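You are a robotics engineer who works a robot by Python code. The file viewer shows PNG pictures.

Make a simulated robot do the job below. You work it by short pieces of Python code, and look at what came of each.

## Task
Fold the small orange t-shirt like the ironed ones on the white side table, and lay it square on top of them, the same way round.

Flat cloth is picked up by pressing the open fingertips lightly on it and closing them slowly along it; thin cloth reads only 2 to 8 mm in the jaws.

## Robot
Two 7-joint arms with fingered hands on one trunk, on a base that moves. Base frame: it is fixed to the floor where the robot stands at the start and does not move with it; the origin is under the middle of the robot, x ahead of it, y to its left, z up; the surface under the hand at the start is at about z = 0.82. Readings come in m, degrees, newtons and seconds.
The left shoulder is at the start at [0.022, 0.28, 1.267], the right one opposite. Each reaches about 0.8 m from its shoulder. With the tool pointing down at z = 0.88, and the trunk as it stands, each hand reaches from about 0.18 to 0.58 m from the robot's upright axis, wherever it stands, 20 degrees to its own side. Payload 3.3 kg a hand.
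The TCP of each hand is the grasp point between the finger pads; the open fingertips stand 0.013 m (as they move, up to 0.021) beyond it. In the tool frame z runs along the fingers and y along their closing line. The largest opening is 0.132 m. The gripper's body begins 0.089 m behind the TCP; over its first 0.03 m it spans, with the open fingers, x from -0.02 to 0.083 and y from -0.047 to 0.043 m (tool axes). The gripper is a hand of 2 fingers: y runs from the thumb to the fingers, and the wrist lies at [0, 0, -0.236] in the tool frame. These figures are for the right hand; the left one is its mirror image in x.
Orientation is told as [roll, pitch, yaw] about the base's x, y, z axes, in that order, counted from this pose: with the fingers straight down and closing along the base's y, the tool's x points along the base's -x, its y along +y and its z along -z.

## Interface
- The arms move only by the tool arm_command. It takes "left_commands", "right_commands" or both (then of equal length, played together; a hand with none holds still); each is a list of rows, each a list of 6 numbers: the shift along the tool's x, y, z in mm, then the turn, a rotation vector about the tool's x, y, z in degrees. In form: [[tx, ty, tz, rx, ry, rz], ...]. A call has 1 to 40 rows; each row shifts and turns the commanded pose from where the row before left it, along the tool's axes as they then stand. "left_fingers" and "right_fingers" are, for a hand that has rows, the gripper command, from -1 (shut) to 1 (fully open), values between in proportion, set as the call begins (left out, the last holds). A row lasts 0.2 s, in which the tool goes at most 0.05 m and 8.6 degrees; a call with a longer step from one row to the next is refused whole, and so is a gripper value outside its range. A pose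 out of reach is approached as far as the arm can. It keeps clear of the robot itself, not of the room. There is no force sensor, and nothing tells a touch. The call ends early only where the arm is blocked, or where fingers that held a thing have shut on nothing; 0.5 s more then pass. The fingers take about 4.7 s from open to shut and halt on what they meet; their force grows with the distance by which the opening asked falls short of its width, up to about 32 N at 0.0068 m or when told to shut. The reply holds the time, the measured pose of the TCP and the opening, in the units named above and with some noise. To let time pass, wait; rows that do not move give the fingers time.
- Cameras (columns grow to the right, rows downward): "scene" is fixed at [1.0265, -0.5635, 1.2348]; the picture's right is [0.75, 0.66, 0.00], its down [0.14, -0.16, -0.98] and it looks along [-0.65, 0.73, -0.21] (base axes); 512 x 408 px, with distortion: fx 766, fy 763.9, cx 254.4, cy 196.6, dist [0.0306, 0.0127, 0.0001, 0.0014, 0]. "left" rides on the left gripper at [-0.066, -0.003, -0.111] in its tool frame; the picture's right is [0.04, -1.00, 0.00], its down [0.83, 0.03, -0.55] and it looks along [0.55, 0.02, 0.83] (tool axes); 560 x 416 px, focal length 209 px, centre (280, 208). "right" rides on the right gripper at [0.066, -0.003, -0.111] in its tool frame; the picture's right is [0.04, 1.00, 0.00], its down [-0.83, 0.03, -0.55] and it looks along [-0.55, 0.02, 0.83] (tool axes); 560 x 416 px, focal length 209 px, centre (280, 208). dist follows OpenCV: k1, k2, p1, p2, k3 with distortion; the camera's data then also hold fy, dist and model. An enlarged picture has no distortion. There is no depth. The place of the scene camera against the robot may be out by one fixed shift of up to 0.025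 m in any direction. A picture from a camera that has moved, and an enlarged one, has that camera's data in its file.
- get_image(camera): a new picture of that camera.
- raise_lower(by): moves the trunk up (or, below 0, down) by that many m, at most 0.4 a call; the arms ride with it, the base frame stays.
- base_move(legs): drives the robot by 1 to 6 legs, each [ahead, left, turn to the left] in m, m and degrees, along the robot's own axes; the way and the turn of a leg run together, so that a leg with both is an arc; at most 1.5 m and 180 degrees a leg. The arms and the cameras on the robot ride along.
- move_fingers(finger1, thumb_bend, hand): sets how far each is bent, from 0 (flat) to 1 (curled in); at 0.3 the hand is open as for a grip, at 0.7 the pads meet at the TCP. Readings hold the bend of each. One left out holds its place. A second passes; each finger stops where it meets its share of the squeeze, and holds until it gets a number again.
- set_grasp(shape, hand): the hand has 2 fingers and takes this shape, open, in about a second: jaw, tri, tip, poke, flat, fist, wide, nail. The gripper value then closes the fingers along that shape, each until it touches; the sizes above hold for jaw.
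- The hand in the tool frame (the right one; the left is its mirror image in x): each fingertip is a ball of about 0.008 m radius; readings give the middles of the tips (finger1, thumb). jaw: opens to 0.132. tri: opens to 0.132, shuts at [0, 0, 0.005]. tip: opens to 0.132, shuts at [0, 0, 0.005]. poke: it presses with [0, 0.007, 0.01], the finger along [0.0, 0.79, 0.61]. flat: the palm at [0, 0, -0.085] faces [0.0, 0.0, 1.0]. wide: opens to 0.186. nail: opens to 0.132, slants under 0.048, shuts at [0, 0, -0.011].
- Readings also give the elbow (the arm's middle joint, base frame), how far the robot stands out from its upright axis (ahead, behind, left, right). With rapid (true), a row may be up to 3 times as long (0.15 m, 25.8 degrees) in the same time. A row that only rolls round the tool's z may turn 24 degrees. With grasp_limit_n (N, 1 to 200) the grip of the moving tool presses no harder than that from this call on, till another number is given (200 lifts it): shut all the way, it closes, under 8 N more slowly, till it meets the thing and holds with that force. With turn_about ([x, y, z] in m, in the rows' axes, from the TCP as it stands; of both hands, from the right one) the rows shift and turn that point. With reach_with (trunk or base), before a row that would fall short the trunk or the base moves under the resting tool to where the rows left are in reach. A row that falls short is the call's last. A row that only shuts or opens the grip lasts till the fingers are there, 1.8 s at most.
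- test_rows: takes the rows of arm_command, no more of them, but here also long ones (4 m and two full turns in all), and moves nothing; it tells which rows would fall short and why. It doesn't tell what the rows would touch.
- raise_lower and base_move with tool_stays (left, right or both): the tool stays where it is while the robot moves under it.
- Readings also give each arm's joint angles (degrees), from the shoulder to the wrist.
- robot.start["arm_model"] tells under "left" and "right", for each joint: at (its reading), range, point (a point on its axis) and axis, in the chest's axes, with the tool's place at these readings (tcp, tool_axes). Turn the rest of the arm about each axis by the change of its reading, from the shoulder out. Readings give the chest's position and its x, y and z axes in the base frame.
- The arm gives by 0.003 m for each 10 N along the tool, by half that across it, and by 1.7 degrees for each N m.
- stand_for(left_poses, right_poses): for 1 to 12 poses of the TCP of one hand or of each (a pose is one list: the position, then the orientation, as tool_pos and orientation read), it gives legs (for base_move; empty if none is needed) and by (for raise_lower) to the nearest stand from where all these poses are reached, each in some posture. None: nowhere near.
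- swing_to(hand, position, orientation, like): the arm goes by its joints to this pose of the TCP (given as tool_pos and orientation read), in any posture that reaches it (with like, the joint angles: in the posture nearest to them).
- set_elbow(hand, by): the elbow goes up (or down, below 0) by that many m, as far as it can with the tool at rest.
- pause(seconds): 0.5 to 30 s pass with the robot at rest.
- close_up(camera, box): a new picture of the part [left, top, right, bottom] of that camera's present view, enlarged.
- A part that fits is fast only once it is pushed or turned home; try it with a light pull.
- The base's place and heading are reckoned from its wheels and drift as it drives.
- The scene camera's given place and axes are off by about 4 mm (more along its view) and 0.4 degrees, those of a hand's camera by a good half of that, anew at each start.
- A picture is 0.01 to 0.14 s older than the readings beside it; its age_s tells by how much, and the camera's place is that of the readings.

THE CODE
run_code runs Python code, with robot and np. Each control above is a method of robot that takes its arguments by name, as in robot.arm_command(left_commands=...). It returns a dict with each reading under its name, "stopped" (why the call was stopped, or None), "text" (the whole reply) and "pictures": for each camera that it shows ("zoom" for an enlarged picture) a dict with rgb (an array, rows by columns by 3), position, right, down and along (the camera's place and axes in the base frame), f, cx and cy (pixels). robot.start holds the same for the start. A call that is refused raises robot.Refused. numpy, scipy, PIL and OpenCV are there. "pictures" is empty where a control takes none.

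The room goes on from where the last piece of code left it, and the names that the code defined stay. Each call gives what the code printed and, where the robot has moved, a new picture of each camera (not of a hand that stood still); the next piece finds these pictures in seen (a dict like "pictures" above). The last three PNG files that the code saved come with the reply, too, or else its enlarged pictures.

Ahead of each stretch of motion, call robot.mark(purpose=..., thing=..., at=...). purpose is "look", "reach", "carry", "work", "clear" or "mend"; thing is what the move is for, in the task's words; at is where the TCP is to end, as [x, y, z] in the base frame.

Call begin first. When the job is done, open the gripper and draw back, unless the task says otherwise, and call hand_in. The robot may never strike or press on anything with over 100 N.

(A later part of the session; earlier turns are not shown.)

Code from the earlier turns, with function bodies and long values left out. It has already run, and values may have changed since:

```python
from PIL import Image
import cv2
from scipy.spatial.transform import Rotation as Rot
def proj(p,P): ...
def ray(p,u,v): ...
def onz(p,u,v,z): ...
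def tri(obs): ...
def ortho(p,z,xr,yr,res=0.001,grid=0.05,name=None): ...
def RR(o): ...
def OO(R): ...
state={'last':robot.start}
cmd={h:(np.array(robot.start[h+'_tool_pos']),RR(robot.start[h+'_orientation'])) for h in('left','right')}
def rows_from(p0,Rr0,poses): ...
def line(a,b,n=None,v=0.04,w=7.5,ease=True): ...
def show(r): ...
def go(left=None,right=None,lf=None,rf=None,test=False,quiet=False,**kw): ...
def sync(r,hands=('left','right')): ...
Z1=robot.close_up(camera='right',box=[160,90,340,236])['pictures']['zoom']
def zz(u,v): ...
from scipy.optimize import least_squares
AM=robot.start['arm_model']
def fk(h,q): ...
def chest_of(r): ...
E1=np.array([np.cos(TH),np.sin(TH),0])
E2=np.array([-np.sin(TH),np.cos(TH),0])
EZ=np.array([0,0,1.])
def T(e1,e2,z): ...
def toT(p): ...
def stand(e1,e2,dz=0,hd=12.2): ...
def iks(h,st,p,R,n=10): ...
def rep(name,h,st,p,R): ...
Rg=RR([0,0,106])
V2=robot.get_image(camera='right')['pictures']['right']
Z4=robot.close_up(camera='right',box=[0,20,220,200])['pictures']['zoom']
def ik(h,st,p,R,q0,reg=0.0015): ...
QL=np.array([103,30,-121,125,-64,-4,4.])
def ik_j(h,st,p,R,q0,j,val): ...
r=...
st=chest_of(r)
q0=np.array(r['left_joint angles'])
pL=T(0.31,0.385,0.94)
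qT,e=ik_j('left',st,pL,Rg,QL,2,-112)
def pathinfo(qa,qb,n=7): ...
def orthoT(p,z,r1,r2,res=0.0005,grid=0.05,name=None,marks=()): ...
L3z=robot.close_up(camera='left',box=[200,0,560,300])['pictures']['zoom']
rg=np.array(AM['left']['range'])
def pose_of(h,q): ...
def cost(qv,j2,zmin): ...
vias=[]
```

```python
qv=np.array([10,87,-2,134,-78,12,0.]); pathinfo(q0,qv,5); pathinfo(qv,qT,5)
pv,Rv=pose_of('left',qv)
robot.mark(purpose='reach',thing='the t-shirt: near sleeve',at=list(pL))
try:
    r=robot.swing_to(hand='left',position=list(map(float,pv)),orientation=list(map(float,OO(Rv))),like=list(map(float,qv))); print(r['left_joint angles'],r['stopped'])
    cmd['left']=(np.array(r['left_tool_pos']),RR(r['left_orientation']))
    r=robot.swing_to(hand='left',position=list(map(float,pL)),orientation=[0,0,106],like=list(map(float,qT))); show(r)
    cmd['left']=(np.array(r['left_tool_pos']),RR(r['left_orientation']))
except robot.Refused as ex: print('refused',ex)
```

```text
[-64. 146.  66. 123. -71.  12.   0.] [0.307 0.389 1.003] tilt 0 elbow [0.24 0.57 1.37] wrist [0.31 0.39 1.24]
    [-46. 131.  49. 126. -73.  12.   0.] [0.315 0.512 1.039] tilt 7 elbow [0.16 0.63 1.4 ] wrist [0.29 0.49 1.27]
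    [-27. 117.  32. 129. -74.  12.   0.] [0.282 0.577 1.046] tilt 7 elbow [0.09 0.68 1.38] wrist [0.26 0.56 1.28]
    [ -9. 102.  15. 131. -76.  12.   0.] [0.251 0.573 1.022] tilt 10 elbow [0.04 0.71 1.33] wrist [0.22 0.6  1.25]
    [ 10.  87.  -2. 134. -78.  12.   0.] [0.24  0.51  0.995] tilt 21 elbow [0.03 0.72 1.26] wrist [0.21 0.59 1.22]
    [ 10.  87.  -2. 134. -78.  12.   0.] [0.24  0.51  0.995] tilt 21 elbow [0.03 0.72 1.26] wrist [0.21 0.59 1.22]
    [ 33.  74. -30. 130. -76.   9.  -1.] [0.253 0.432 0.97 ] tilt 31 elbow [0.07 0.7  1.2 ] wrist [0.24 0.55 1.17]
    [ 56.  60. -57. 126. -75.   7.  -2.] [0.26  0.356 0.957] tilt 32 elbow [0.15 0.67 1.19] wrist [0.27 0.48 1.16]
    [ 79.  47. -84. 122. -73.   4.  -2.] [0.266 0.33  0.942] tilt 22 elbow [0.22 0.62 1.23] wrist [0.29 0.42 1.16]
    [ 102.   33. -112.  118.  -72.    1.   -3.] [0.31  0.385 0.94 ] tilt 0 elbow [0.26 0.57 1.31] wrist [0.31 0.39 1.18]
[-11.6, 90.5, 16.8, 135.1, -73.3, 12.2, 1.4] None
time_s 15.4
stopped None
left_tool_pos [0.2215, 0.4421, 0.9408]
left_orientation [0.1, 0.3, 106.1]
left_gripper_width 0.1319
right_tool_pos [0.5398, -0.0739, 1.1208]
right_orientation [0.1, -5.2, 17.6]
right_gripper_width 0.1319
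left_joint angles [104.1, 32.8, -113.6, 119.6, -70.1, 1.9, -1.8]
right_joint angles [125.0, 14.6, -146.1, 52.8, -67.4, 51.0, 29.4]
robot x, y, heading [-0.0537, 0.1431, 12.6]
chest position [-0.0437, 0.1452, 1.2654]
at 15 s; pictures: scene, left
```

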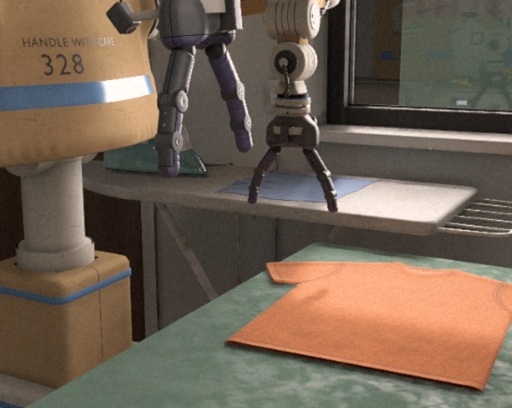

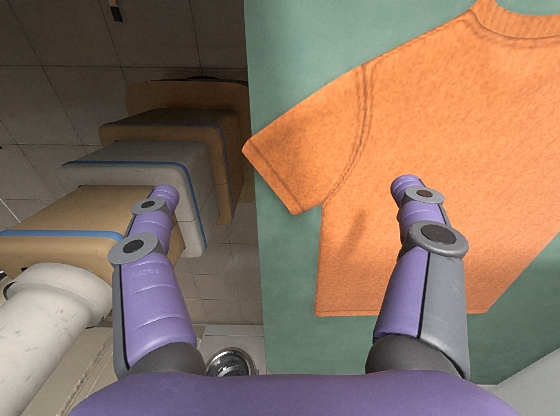

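```python
L4=robot.get_image(camera='left')['pictures']['left']
L4a=robot.close_up(camera='left',box=[230,120,350,230])['pictures']['zoom']
L4b=robot.close_up(camera='left',box=[290,280,380,340])['pictures']['zoom']
pR=T(0.395,0.058,0.885); pL=T(0.29,0.375,0.885)
Rp=line(cmd['right'],(pR,Rg)); Lp=line(cmd['left'],(pL,Rg),n=len(Rp))
go(left=Lp,right=Rp,test=True)
robot.mark(purpose='reach',thing='the t-shirt: near sleeve and near hem corner',at=list(pR))
r=go(left=Lp,right=Rp,lf=-0.12,rf=-0.12); show(r); print(r['left_fingertips'],r['left_bend'],r['right_fingertips'],r['right_bend'])
L5=robot.get_image(camera='left')['pictures']['left'];R5=robot.get_image(camera='right')['pictures']['right']
```

```text
every row is in reach
left fingertips at the last pose, as now bent (base frame): [[0.133, 0.408, 0.879], [0.276, 0.448, 0.879]]
right fingertips at the last pose, as now bent (base frame): [[0.303, 0.12, 0.88], [0.445, 0.161, 0.88]]
left pos [0.2041, 0.4276, 0.8838] ori [0.0, -0.2, 106.0] w 0.0573 err mm [-0.1 -0.2 -1.2]
right pos [0.3737, 0.1407, 0.8853] ori [0.2, 0.0, 105.9] w 0.0578 err mm [-0.1  0.5  0.3]
time_s 19.8
stopped None
left_tool_pos [0.2041, 0.4276, 0.8838]
left_orientation [0.0, -0.2, 106.0]
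left_gripper_width 0.0573
right_tool_pos [0.3737, 0.1407, 0.8853]
right_orientation [0.2, 0.0, 105.9]
right_gripper_width 0.0578
left_joint angles [95.1, 29.2, -116.4, 118.6, -67.0, -8.1, 0.3]
right_joint angles [99.7, -2.3, -127.3, 78.3, -54.4, 16.0, -10.6]
robot x, y, heading [-0.0537, 0.1431, 12.6]
chest position [-0.0441, 0.1462, 1.2653]
[[-0.0005, 0.037, 0.0052], [-0.0006, -0.0362, 0.0046]] [0.52, 0.53] [[0.0, 0.0377, 0.0054], [0.0002, -0.0371, 0.0043]] [0.52, 0.52]
at 20 s; pictures: scene, right, left, 046_zoom.png, 047_zoom.png
```

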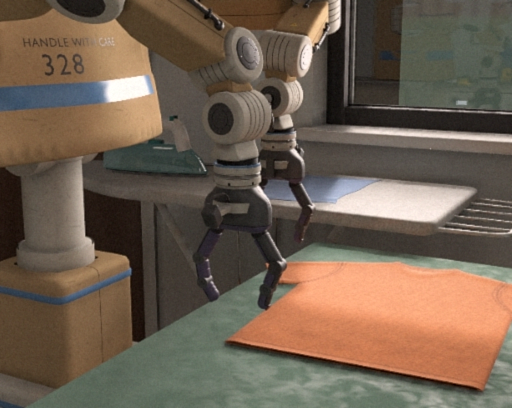

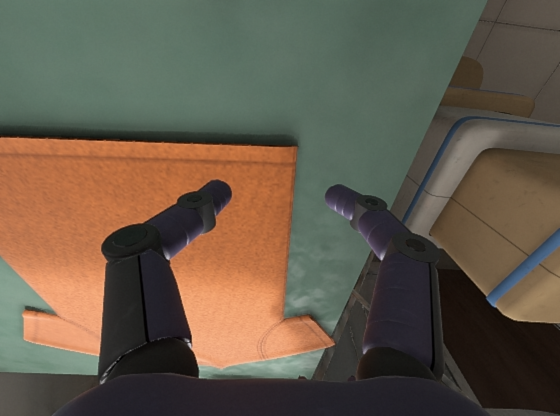

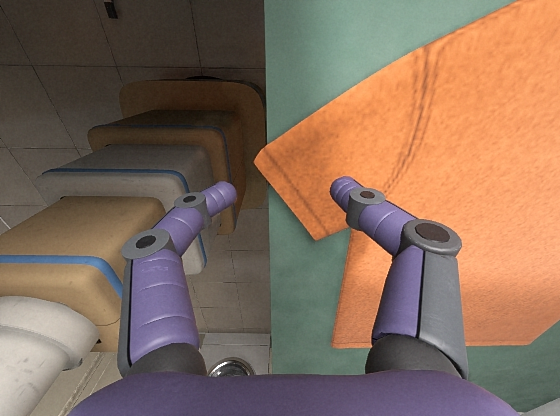

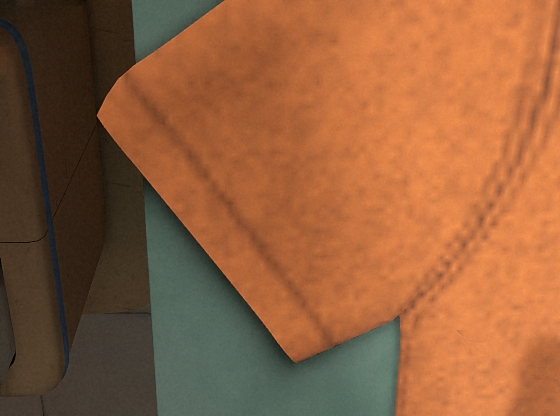

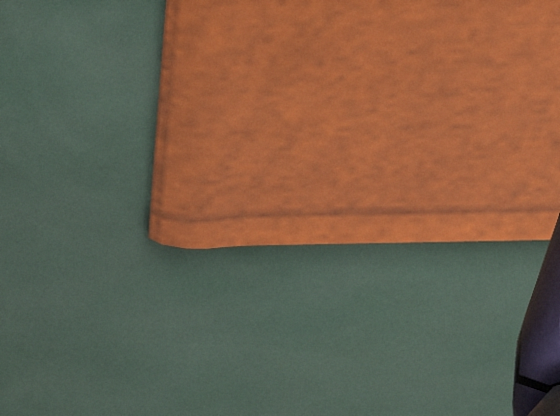

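```python
def cu(cam,box,name=None,s=2):
    z=robot.close_up(camera=cam,box=box)['pictures']['zoom']
    if name: Image.fromarray(z['rgb']).resize((z['rgb'].shape[1]*s,z['rgb'].shape[0]*s),Image.LANCZOS).save(name)
    return z
R5a=cu('right',[250,115,345,185]); R5b=cu('right',[255,295,350,365]); L5a=cu('left',[235,135,375,255]); L5b=cu('left',[300,315,395,385])
def mont(ims,name,cols=2):
    ims=[i['rgb'] if isinstance(i,dict) else i for i in ims]
    h=max(i.shape[0] for i in ims);w=max(i.shape[1] for i in ims);n=len(ims);rows=(n+cols-1)//cols
    M=np.zeros((h*rows,w*cols,3),np.uint8)
    for k,i in enumerate(ims): M[(k//cols)*h:(k//cols)*h+i.shape[0],(k%cols)*w:(k%cols)*w+i.shape[1]]=i
    Image.fromarray(M).save(name)
mont([R5a,R5b,L5a,L5b],'a.png')
```

```text
at 20 s; pictures: a.png
```

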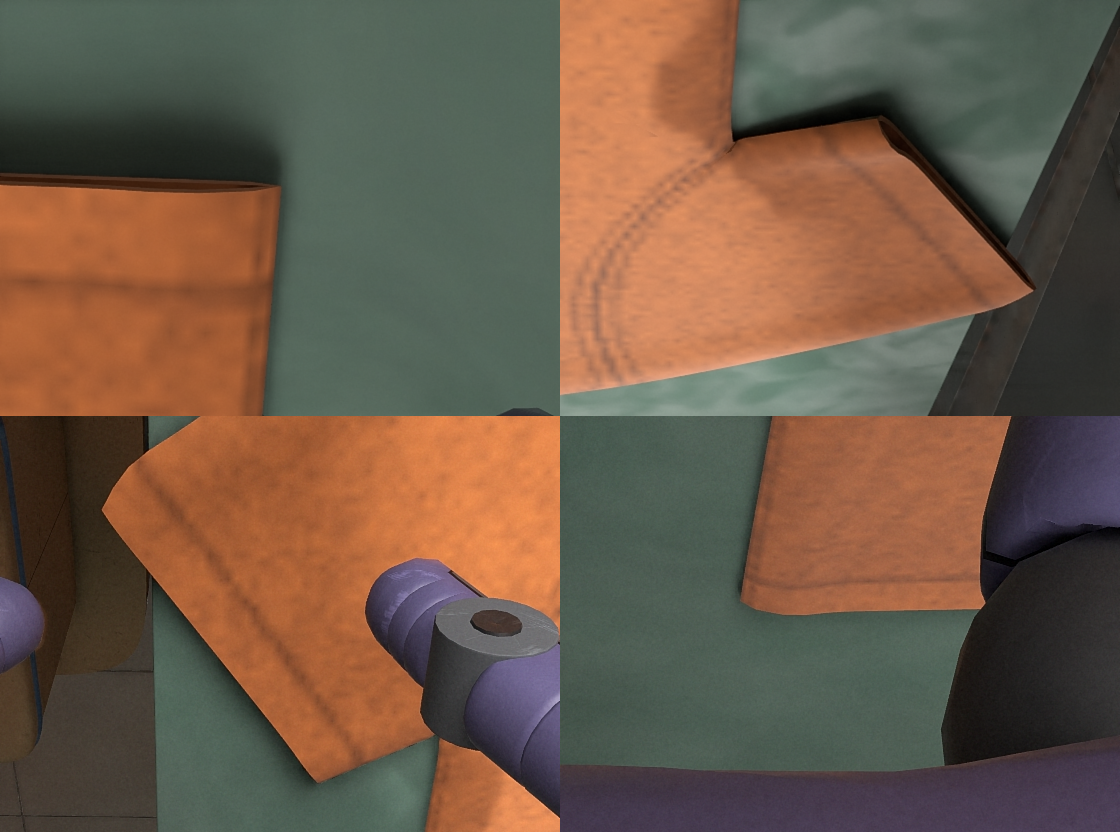

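```python
for nm,obs in [('hem',[(R5a,280,186),(L5b,181,183),(L4b,149,237)]),('tip',[(R5b,474,291),(L5a,103,95),(L4a,97,116)]),('low',[(R5b,321,116),(L5a,317,367),(L4a,296,362)]),('pit',[(R5b,175,141),(L5a,438,321),(L4a,401,316)])]:
    X,e=tri(obs); print(nm,np.round(toT(X),4),np.round(np.array(e)*1000,1),' L-only',np.round(toT(tri(obs[1:])[0]),4))
# table edge: intersect planes from the two cameras
def plane(p,a,b): n=np.cross(ray(p,*a),ray(p,*b)); n/=np.linalg.norm(n); return n,n@p['position']
def edge_pts(p,rows,u0,u1):
    im=p['rgb'].astype(float); g=im[...,1]-im[...,0]; out=[]
    for v in rows:
        s=g[v,u0:u1]; d=np.abs(np.diff(cv2.GaussianBlur(s[None],(0,0),1)[0])); k=d.argmax(); out.append((u0+k+0.5,v))
    return out
eL=edge_pts(L5,[20,60,100,200,280,340],255,280); eR=[edge_pts(R5,[v],u-12,u+12)[0] for v,u in[(10,483),(50,465),(100,443),(150,419),(270,365),(300,351)]]
print(eL,eR)
for z in(0.815,0.82,0.825,0.83):
    print(z,[np.round(toT(onz(L5,*e,z))[:2],4) for e in eL[::2]],[np.round(toT(onz(R5,*e,z))[:2],4) for e in eR[::2]])
# fingertip check of the cameras
rl=state['last']
for h,p in(('left',L5),('right',R5)):
    P=np.array(rl[h+'_tool_pos']);R=RR(rl[h+'_orientation'])
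    print(h,[np.round(proj(p,P+R@np.array(t)),1) for t in rl[h+'_fingertips']])
cu('right',[195,165,365,215],'a.png');cu('left',[195,165,365,215],'b.png')
```

```text
hem [0.3848 0.0449 0.8248] [3.8 1.8 2. ]  L-only [0.3868 0.0449 0.8245]
tip [0.2667 0.3749 0.827 ] [2.3 1.1 1.2]  L-only [0.2683 0.3764 0.8302]
low [0.3293 0.2885 0.8272] [3.4 1.4 2.1]  L-only [0.3309 0.2892 0.8275]
pit [0.3636 0.3074 0.8258] [3.3 1.3 2.5]  L-only [0.3651 0.3082 0.8266]
[(np.float64(263.5), 20), (np.float64(264.5), 60), (np.float64(265.5), 100), (np.float64(267.5), 200), (np.float64(269.5), 280), (np.float64(270.5), 340)] [(np.float64(482.5), 10), (np.float64(464.5), 50), (np.float64(440.5), 100), (np.float64(417.5), 150), (np.float64(361.5), 270), (np.float64(347.5), 300)]
0.815 [array([0.2766, 0.4676]), array([0.2774, 0.4212]), array([0.2804, 0.206 ])] [array([ 0.2749, -0.0526]), array([ 0.2744, -0.0006]), array([0.2721, 0.1985])]
0.82 [array([0.2769, 0.4669]), array([0.2777, 0.4217]), array([0.2806, 0.2125])] [array([ 0.2784, -0.0513]), array([ 0.2779, -0.0008]), array([0.2757, 0.1929])]
0.825 [array([0.2772, 0.4661]), array([0.278 , 0.4222]), array([0.2808, 0.219 ])] [array([ 0.2819, -0.0501]), array([ 0.2814, -0.001 ]), array([0.2792, 0.1872])]
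0.83 [array([0.2775, 0.4653]), array([0.2783, 0.4228]), array([0.281 , 0.2255])] [array([ 0.2854, -0.0488]), array([ 0.2849, -0.0011]), array([0.2828, 0.1816])]
left [array([222.4, 194.5]), array([337.1, 190.9])]
right [array([337.4, 194.8]), array([220.4, 191.1])]
at 20 s; pictures: a.png, b.png
```

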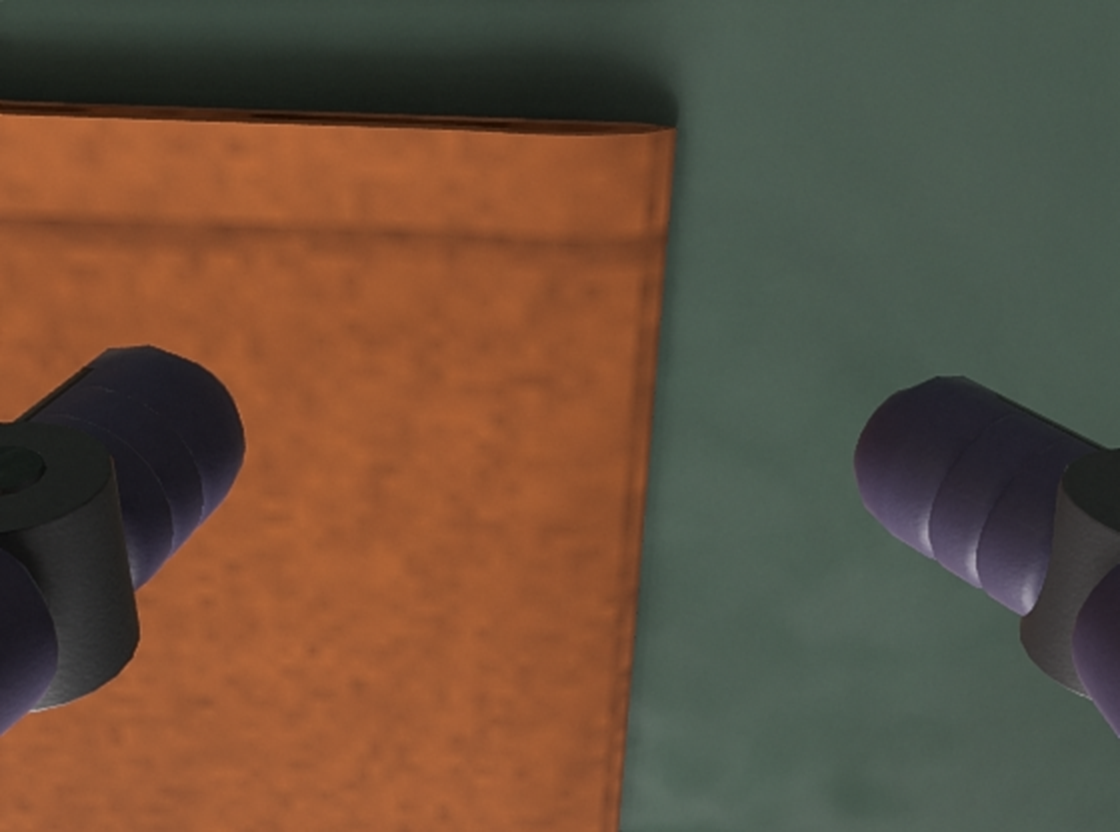

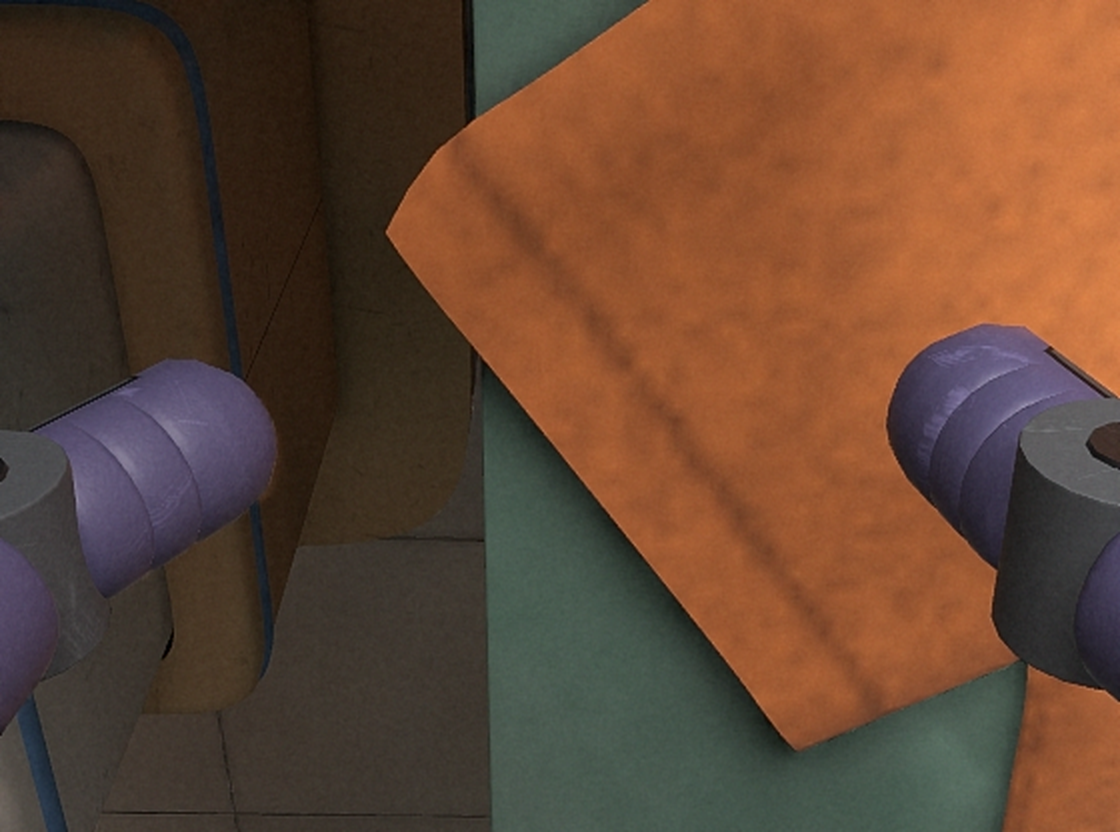

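```python
REF={}
for nm,a,b in [('collarL',(760,765),(627,772)),('collarR',(513,781),(380,751)),('farL',(853,718),(693,730)),('farR',(393,750),(228,690)),('nearL',(808,215),(502,177))]:
    X,e=tri([(Z1,a[0]/2,a[1]/2),(Z4,b[0]/2,b[1]/2)]); REF[nm]=toT(X); print(nm,np.round(toT(X),4),np.round(e[0]*1000,1))
orthoT(Z1,0.885,(0.43,0.75),(-0.68,-0.33),0.00035,name='a.png')
```

```text
collarL [ 0.7044 -0.4545  0.8694] 0.8
collarR [ 0.7082 -0.5585  0.8674] 1.7
farL [ 0.6742 -0.4163  0.8769] 0.0
farR [ 0.6814 -0.6012  0.8732] 1.5
nearL [ 0.4846 -0.4259  0.8744] 2.1
at 20 s; pictures: a.png
```

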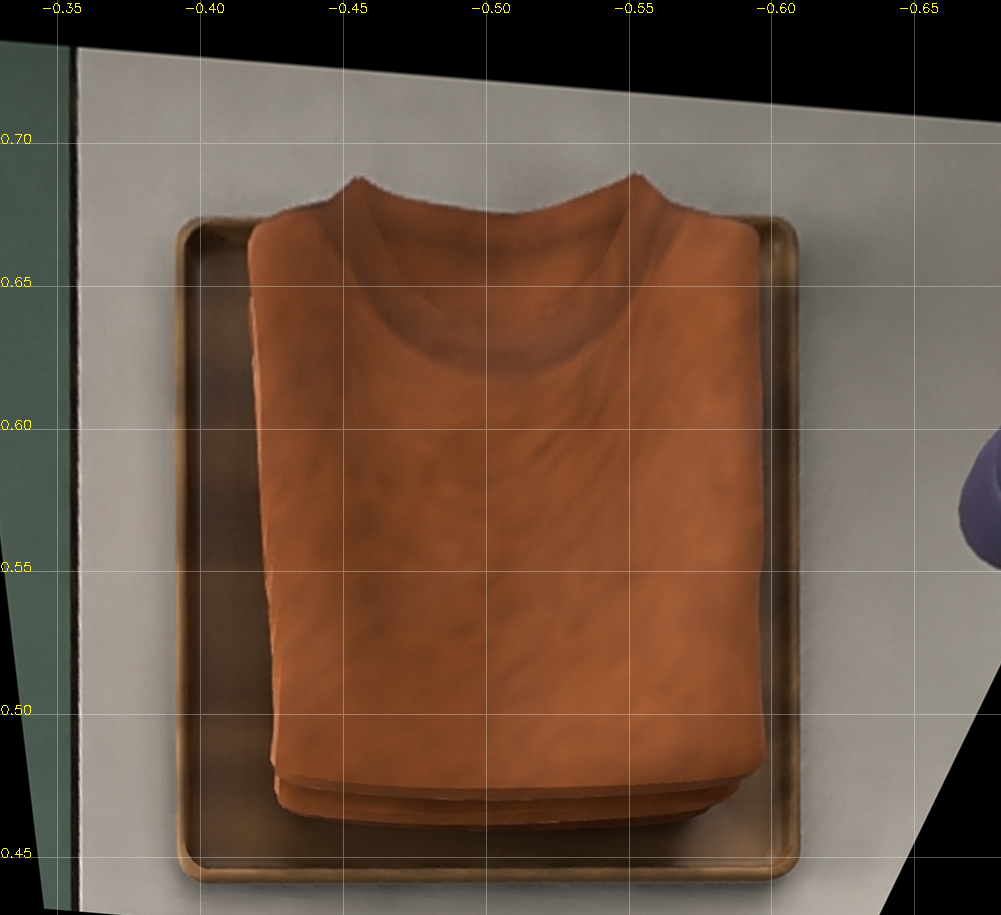

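```python
ZT=0.822
SH=dict(o=T(0.5455,0.0545,0),yaw=15.9)
def sa(): y=np.radians(SH['yaw']); return np.array([np.cos(y),np.sin(y),0])
def sb(): y=np.radians(SH['yaw']); return np.array([-np.sin(y),np.cos(y),0])
def S(a,b,z): return SH['o']+a*sa()+b*sb()+z*EZ
def toS(p): d=np.asarray(p)-SH['o']; return np.array([d@sa(),d@sb(),d[2]])
def Rflap(tilt):  # tilt>0: fingers point to +a (away from the robot)
    return Rot.from_rotvec(-np.radians(tilt)*sb()).as_matrix()@RR([0,0,SH['yaw']+90])
print(Rflap(20)[:,2],Rflap(0)[:,1])
def wv(w): return float(np.clip(w/0.066-1,-1,1))
def by_tip(P,R,w,side):  # TCP such that tip 'side' (+1 finger, -1 thumb) has its middle at P
    return P-R@np.array([0,side*(w/2+0.0085),0.005])
w0=0.040
thL=S(-0.217,0.337,ZT+0.008+0.004); thR=S(-0.123,0.019,ZT+0.008+0.004)
RL=Rflap(11);RRt=Rflap(3.5)
gL=(by_tip(thL,RL,w0,-1),RL); gR=(by_tip(thR,RRt,w0,-1),RRt)
def down(h,g,up=0.018,n1=5,n2=4): 
    m=(g[0]+up*EZ,g[1]); return line(cmd[h],m,n=n1,ease=False)+line(m,g,n=n2,ease=False)
robot.mark(purpose='reach',thing='the t-shirt: near sleeve and near hem corner',at=list(gR[0]))
r=go(left=down('left',gL),right=down('right',gR),lf=wv(w0),rf=wv(w0))
def tips(r):
    for h in('left','right'):
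        P=np.array(r[h+'_tool_pos']);R=RR(r[h+'_orientation'])
        print(h,'tips S',[np.round(toS(P+R@np.array(t)),4) for t in r[h+'_fingertips']],'tool',r[h+'_fingertips'],'rot err',np.round(Rot.from_matrix(cmd[h][1].T@R).as_rotvec(degrees=True),1))
tips(r)
mont([cu('right',[200,130,360,250]),cu('left',[200,130,360,250]),cu('scene',[205,300,285,364]),cu('scene',[245,225,325,289])],'a.png')
```

```text
[ 0.3289349   0.09369957 -0.93969262] [-0.96174131 -0.27395922  0.        ]
left pos [0.193, 0.4255, 0.8328] ori [-11.0, -0.5, 105.8] w 0.0395 err mm [ 0.2  0.2 -0.7]
right pos [0.3701, 0.1454, 0.8377] ori [-3.5, -0.2, 106.0] w 0.0401 err mm [-0.4  0.2  0.4]
left tips S [array([-0.272 ,  0.3371,  0.8226]), array([-0.2173,  0.3372,  0.8333])] tool [[0.0002, 0.0278, 0.005], [-0.0001, -0.028, 0.0049]] rot err [ 0.  -0.5  0.2]
right tips S [array([-0.179 ,  0.0189,  0.8306]), array([-0.1237,  0.0198,  0.8348])] tool [[0.0003, 0.0273, 0.0054], [-0.0005, -0.0282, 0.0046]] rot err [-0.  -0.2 -0.1]
at 22 s; pictures: scene, right, left, a.png
```

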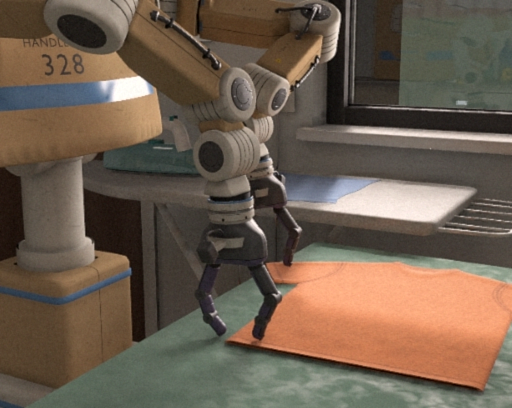

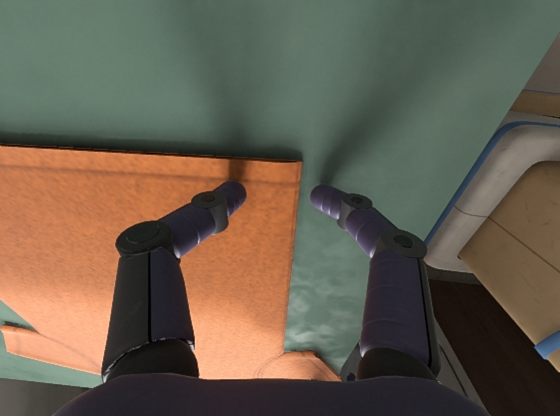

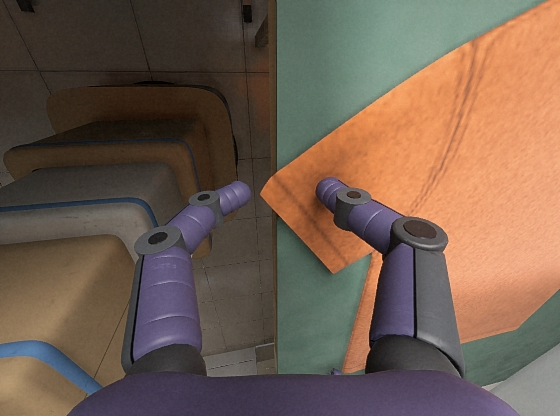

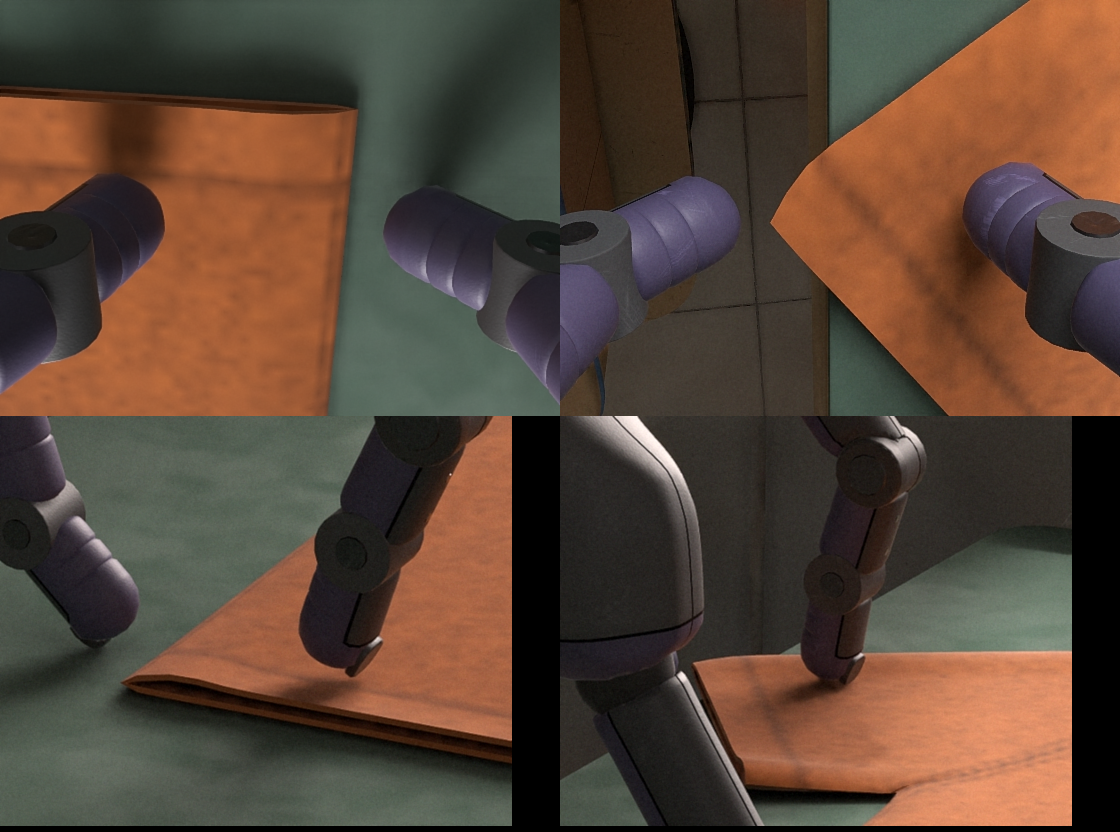

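```python
a=cu('scene',[210,315,274,360],'a.png'); b=cu('scene',[262,240,310,278],'b.png')
R6=cu('right',[205,140,345,230],'c.png')
X,e=tri([(R5a,280,186),(R6,0,0)])
```

```text
at 22 s; pictures: a.png, b.png, c.png
```

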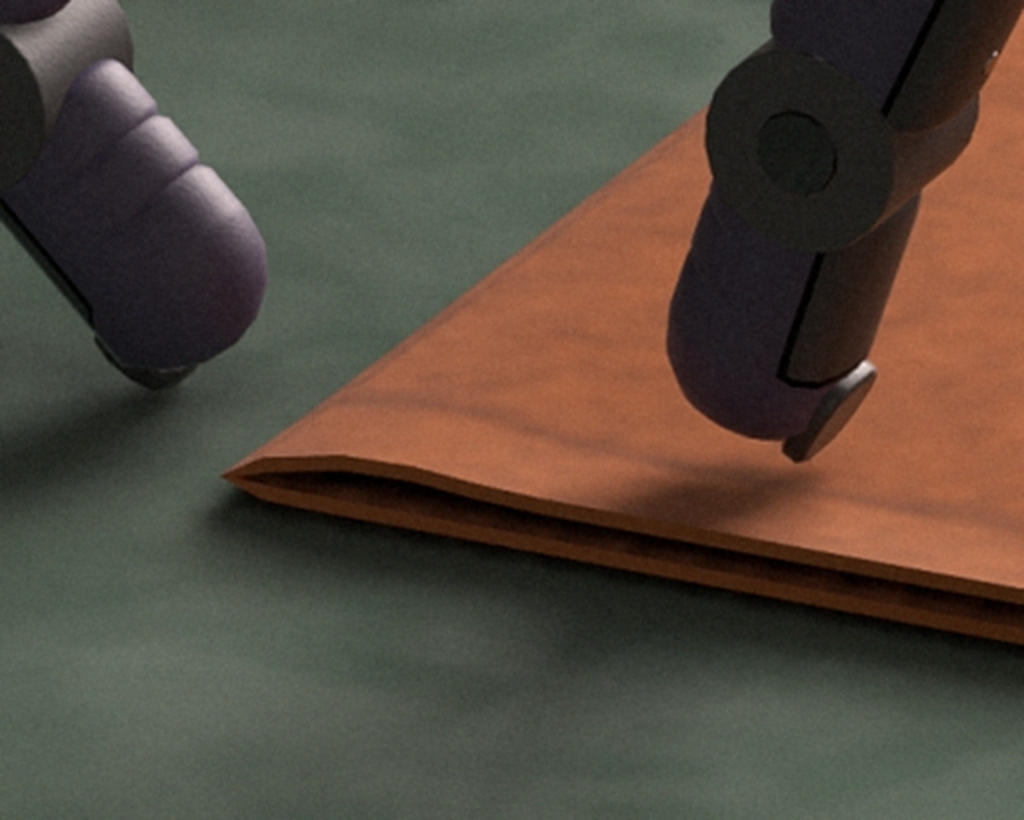

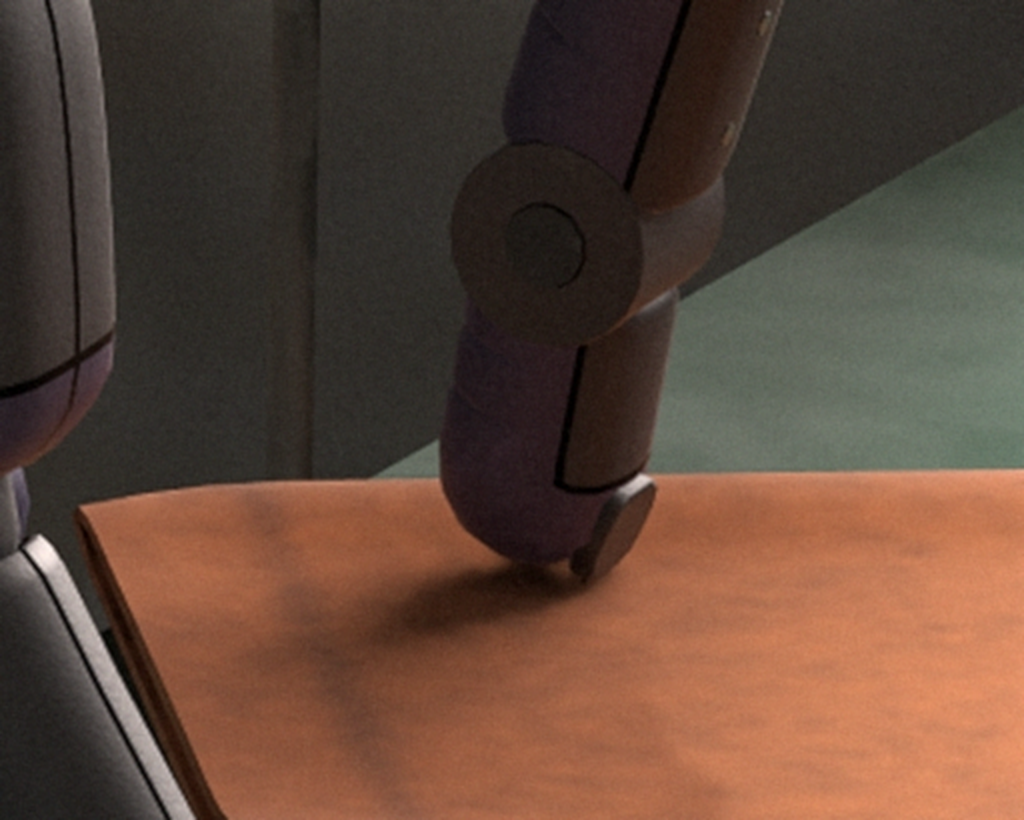

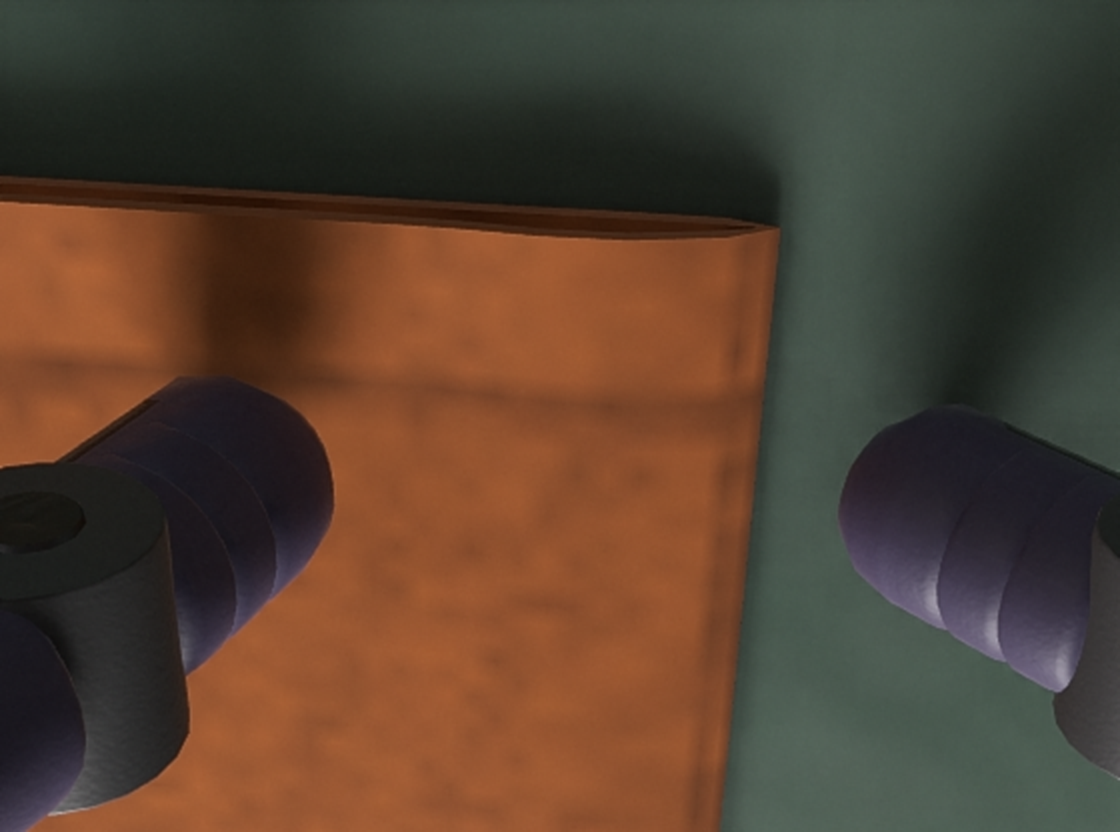

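```python
ZT=0.819
thL=S(-0.217,0.337,0.8305); thR=S(-0.123,0.019,0.8295)
RL=Rflap(10);RRt=Rflap(1.2)
gL=(by_tip(thL,RL,w0,-1),RL); gR=(by_tip(thR,RRt,w0,-1),RRt)
r=go(left=line(cmd['left'],gL,n=2,ease=False),right=line(cmd['right'],gR,n=2,ease=False)); tips(r)
mont([cu('right',[200,130,360,250]),cu('left',[200,130,360,250]),cu('scene',[210,312,274,362]),cu('scene',[258,236,314,282])],'a.png')
```

```text
left pos [0.1926, 0.425, 0.8302] ori [-10.3, 0.0, 105.8] w 0.0399 err mm [-0.2 -0.3 -0.3]
right pos [0.3708, 0.146, 0.8349] ori [-1.4, -0.1, 105.9] w 0.0401 err mm [0.1 0.7 1. ]
left tips S [array([-0.2727,  0.3366,  0.8203]), array([-0.2178,  0.3368,  0.8304])] tool [[0.0002, 0.0278, 0.005], [-0.0001, -0.028, 0.0049]] rot err [0.3 0.  0.1]
right tips S [array([-0.1797,  0.0195,  0.8295]), array([-0.123 ,  0.0202,  0.831 ])] tool [[0.0002, 0.0286, 0.0047], [-0.0005, -0.0282, 0.0046]] rot err [ 0.2 -0.1  0. ]
at 23 s; pictures: scene, a.png
```

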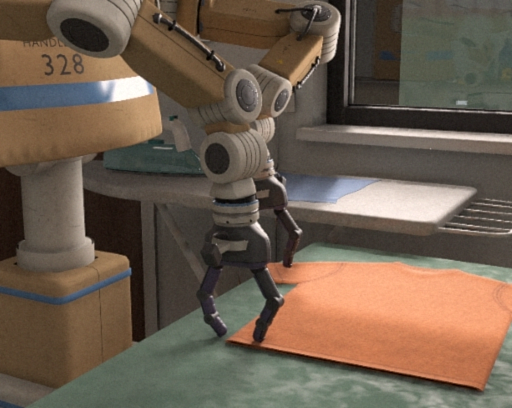

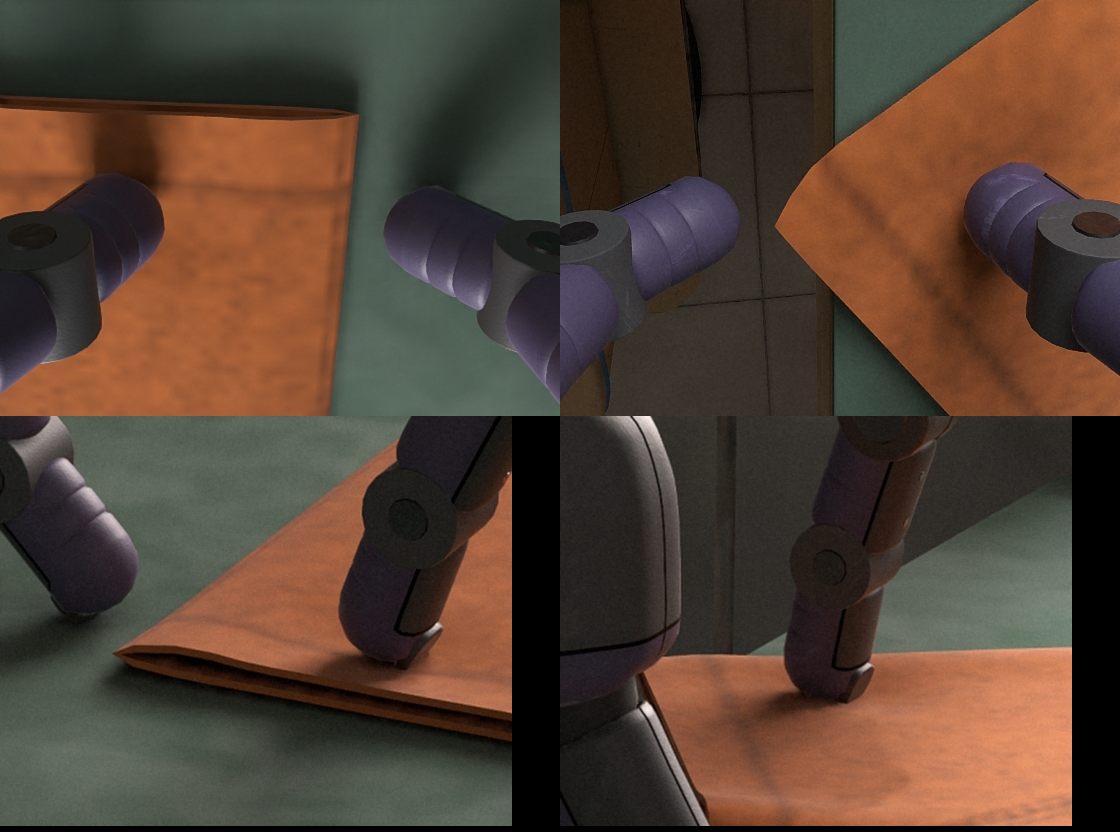

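```python
def pinch_path(P_in,z_out,w0,side,Rfun,sgn,wend=0.006,rest=3):
    # the inner tip stays at P_in; z_out: height of the outer tip per row; sgn: sign of the tilt that lowers the outer tip
    out=[];n=int(np.ceil((w0-wend)/0.0056))
    for k in range(1,n+1):
        w=max(w0-0.0056*k,wend); zo=z_out[min(k-1,len(z_out)-1)]; Pi=P_in(k) if callable(P_in) else P_in
        t=np.degrees(np.arcsin(np.clip((Pi[2]-zo)/(w+0.017),-0.8,0.8))); R=Rfun(sgn*t)
        out.append((by_tip(Pi,R,w,side),R))
    return out+[out[-1]]*rest
Lp=pinch_path(S(-0.217,0.337,0.8300),[0.8195,0.8232,0.828,0.8298,0.830],w0,-1,Rflap,1)
Rp=pinch_path(S(-0.123,0.019,0.8287),[0.8287],w0,-1,Rflap,1)
robot.mark(purpose='reach',thing='the t-shirt: pinch near sleeve and near hem corner',at=list(Rp[-1][0]))
r=go(left=Lp,right=Rp,lf=-1,rf=-1); tips(r)
mont([cu('right',[200,130,360,250]),cu('left',[200,130,360,250]),cu('scene',[215,305,285,362]),cu('scene',[258,236,314,282])],'a.png')
```

```text
left pos [0.2098, 0.4298, 0.8358] ori [-0.3, 0.0, 105.8] w 0.0 err mm [ 0.2 -0.3  0.8]
right pos [0.3875, 0.1505, 0.8353] ori [0.0, 0.1, 105.9] w 0.0 err mm [0.4 0.5 1.6]
left tips S [array([-0.2327,  0.3364,  0.8295]), array([-0.2173,  0.3368,  0.831 ])] tool [[0.0003, 0.0044, 0.0063], [-0.0001, -0.011, 0.0049]] rot err [0.3 0.  0.1]
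right tips S [array([-0.14  ,  0.0198,  0.8302]), array([-0.1249,  0.0188,  0.8309])] tool [[-0.0004, 0.006, 0.0051], [0.0006, -0.0091, 0.0044]] rot err [0.  0.1 0. ]
at 25 s; pictures: scene, right, left, a.png
```

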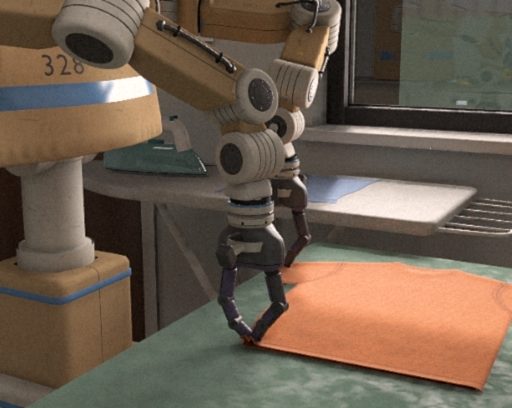

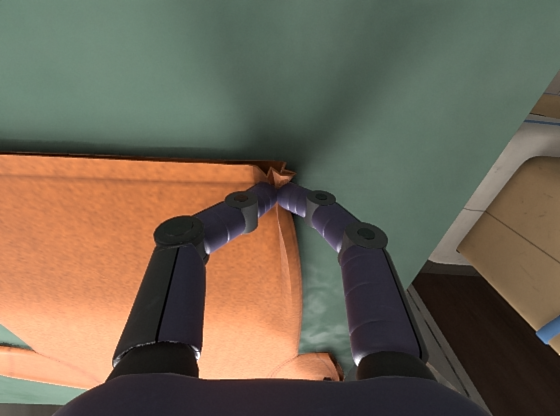

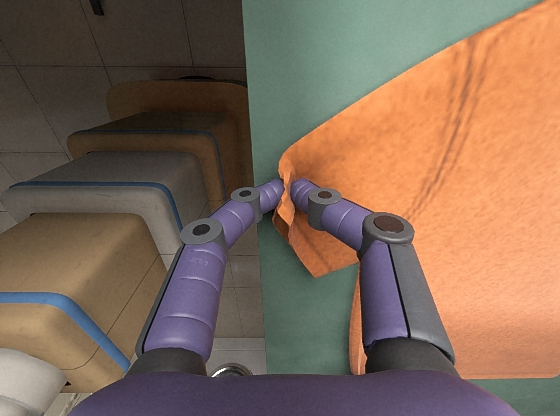

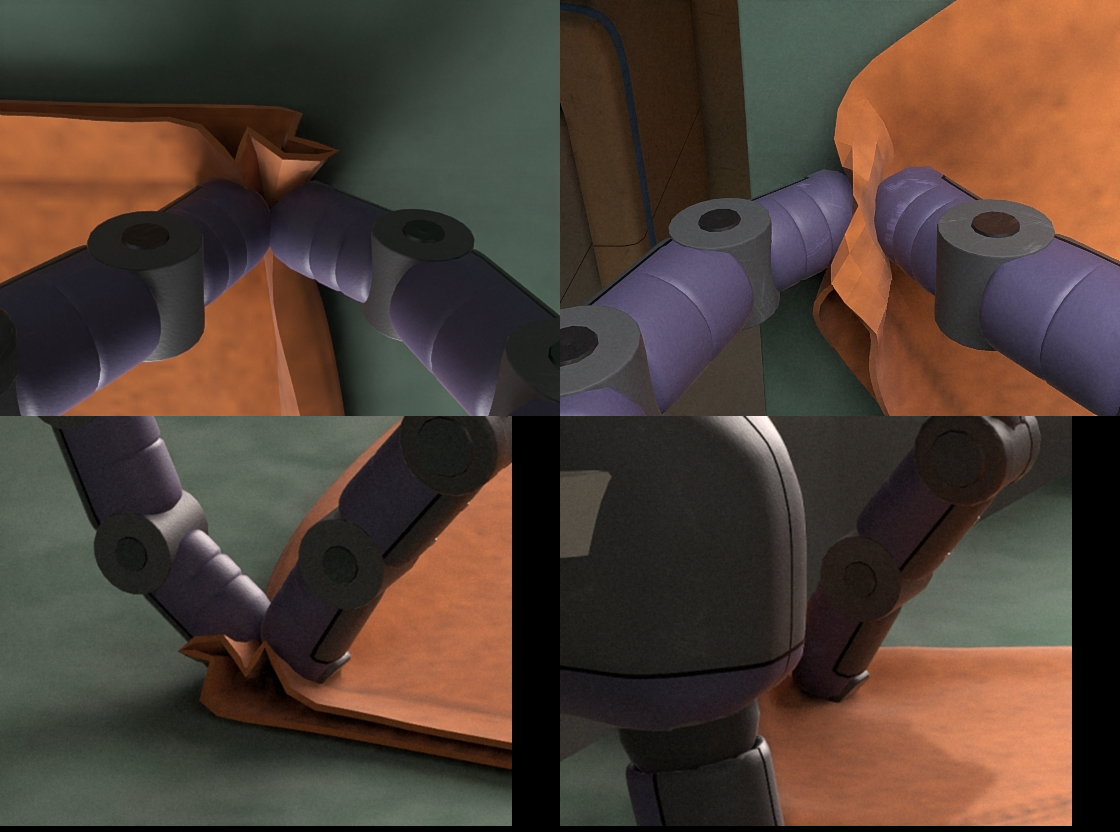

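```python
robot.mark(purpose='work',thing='the t-shirt: fold the near side in',at=list(cmd['right'][0]+0.02*EZ))
Lp=line(cmd['left'],(cmd['left'][0]+0.022*EZ-0.008*sa(),Rflap(0)),n=4,ease=False)
Rp=line(cmd['right'],(cmd['right'][0]+0.022*EZ-0.008*sa(),Rflap(0)),n=4,ease=False)
r=go(left=Lp,right=Rp); tips(r)
mont([cu('right',[200,130,360,250]),cu('left',[200,130,360,250]),cu('scene',[205,295,295,367]),cu('scene',[240,220,330,292])],'a.png')
```

```text
left pos [0.2016, 0.4273, 0.8562] ori [-0.1, 0.0, 105.7] w 0.0 err mm [-0.3 -0.6 -0.8]
right pos [0.3793, 0.1481, 0.8559] ori [0.0, 0.0, 105.8] w 0.0 err mm [-0.1  0.3  0.2]
left tips S [array([-0.2413,  0.3363,  0.8499]), array([-0.2259,  0.3366,  0.8513])] tool [[0.0003, 0.0044, 0.0063], [-0.0001, -0.011, 0.0049]] rot err [0.1 0.  0.2]
right tips S [array([-0.1485,  0.0197,  0.8508]), array([-0.1334,  0.0187,  0.8515])] tool [[-0.0004, 0.006, 0.0051], [0.0006, -0.0091, 0.0044]] rot err [0.  0.  0.1]
at 27 s; pictures: scene, right, left, a.png
```

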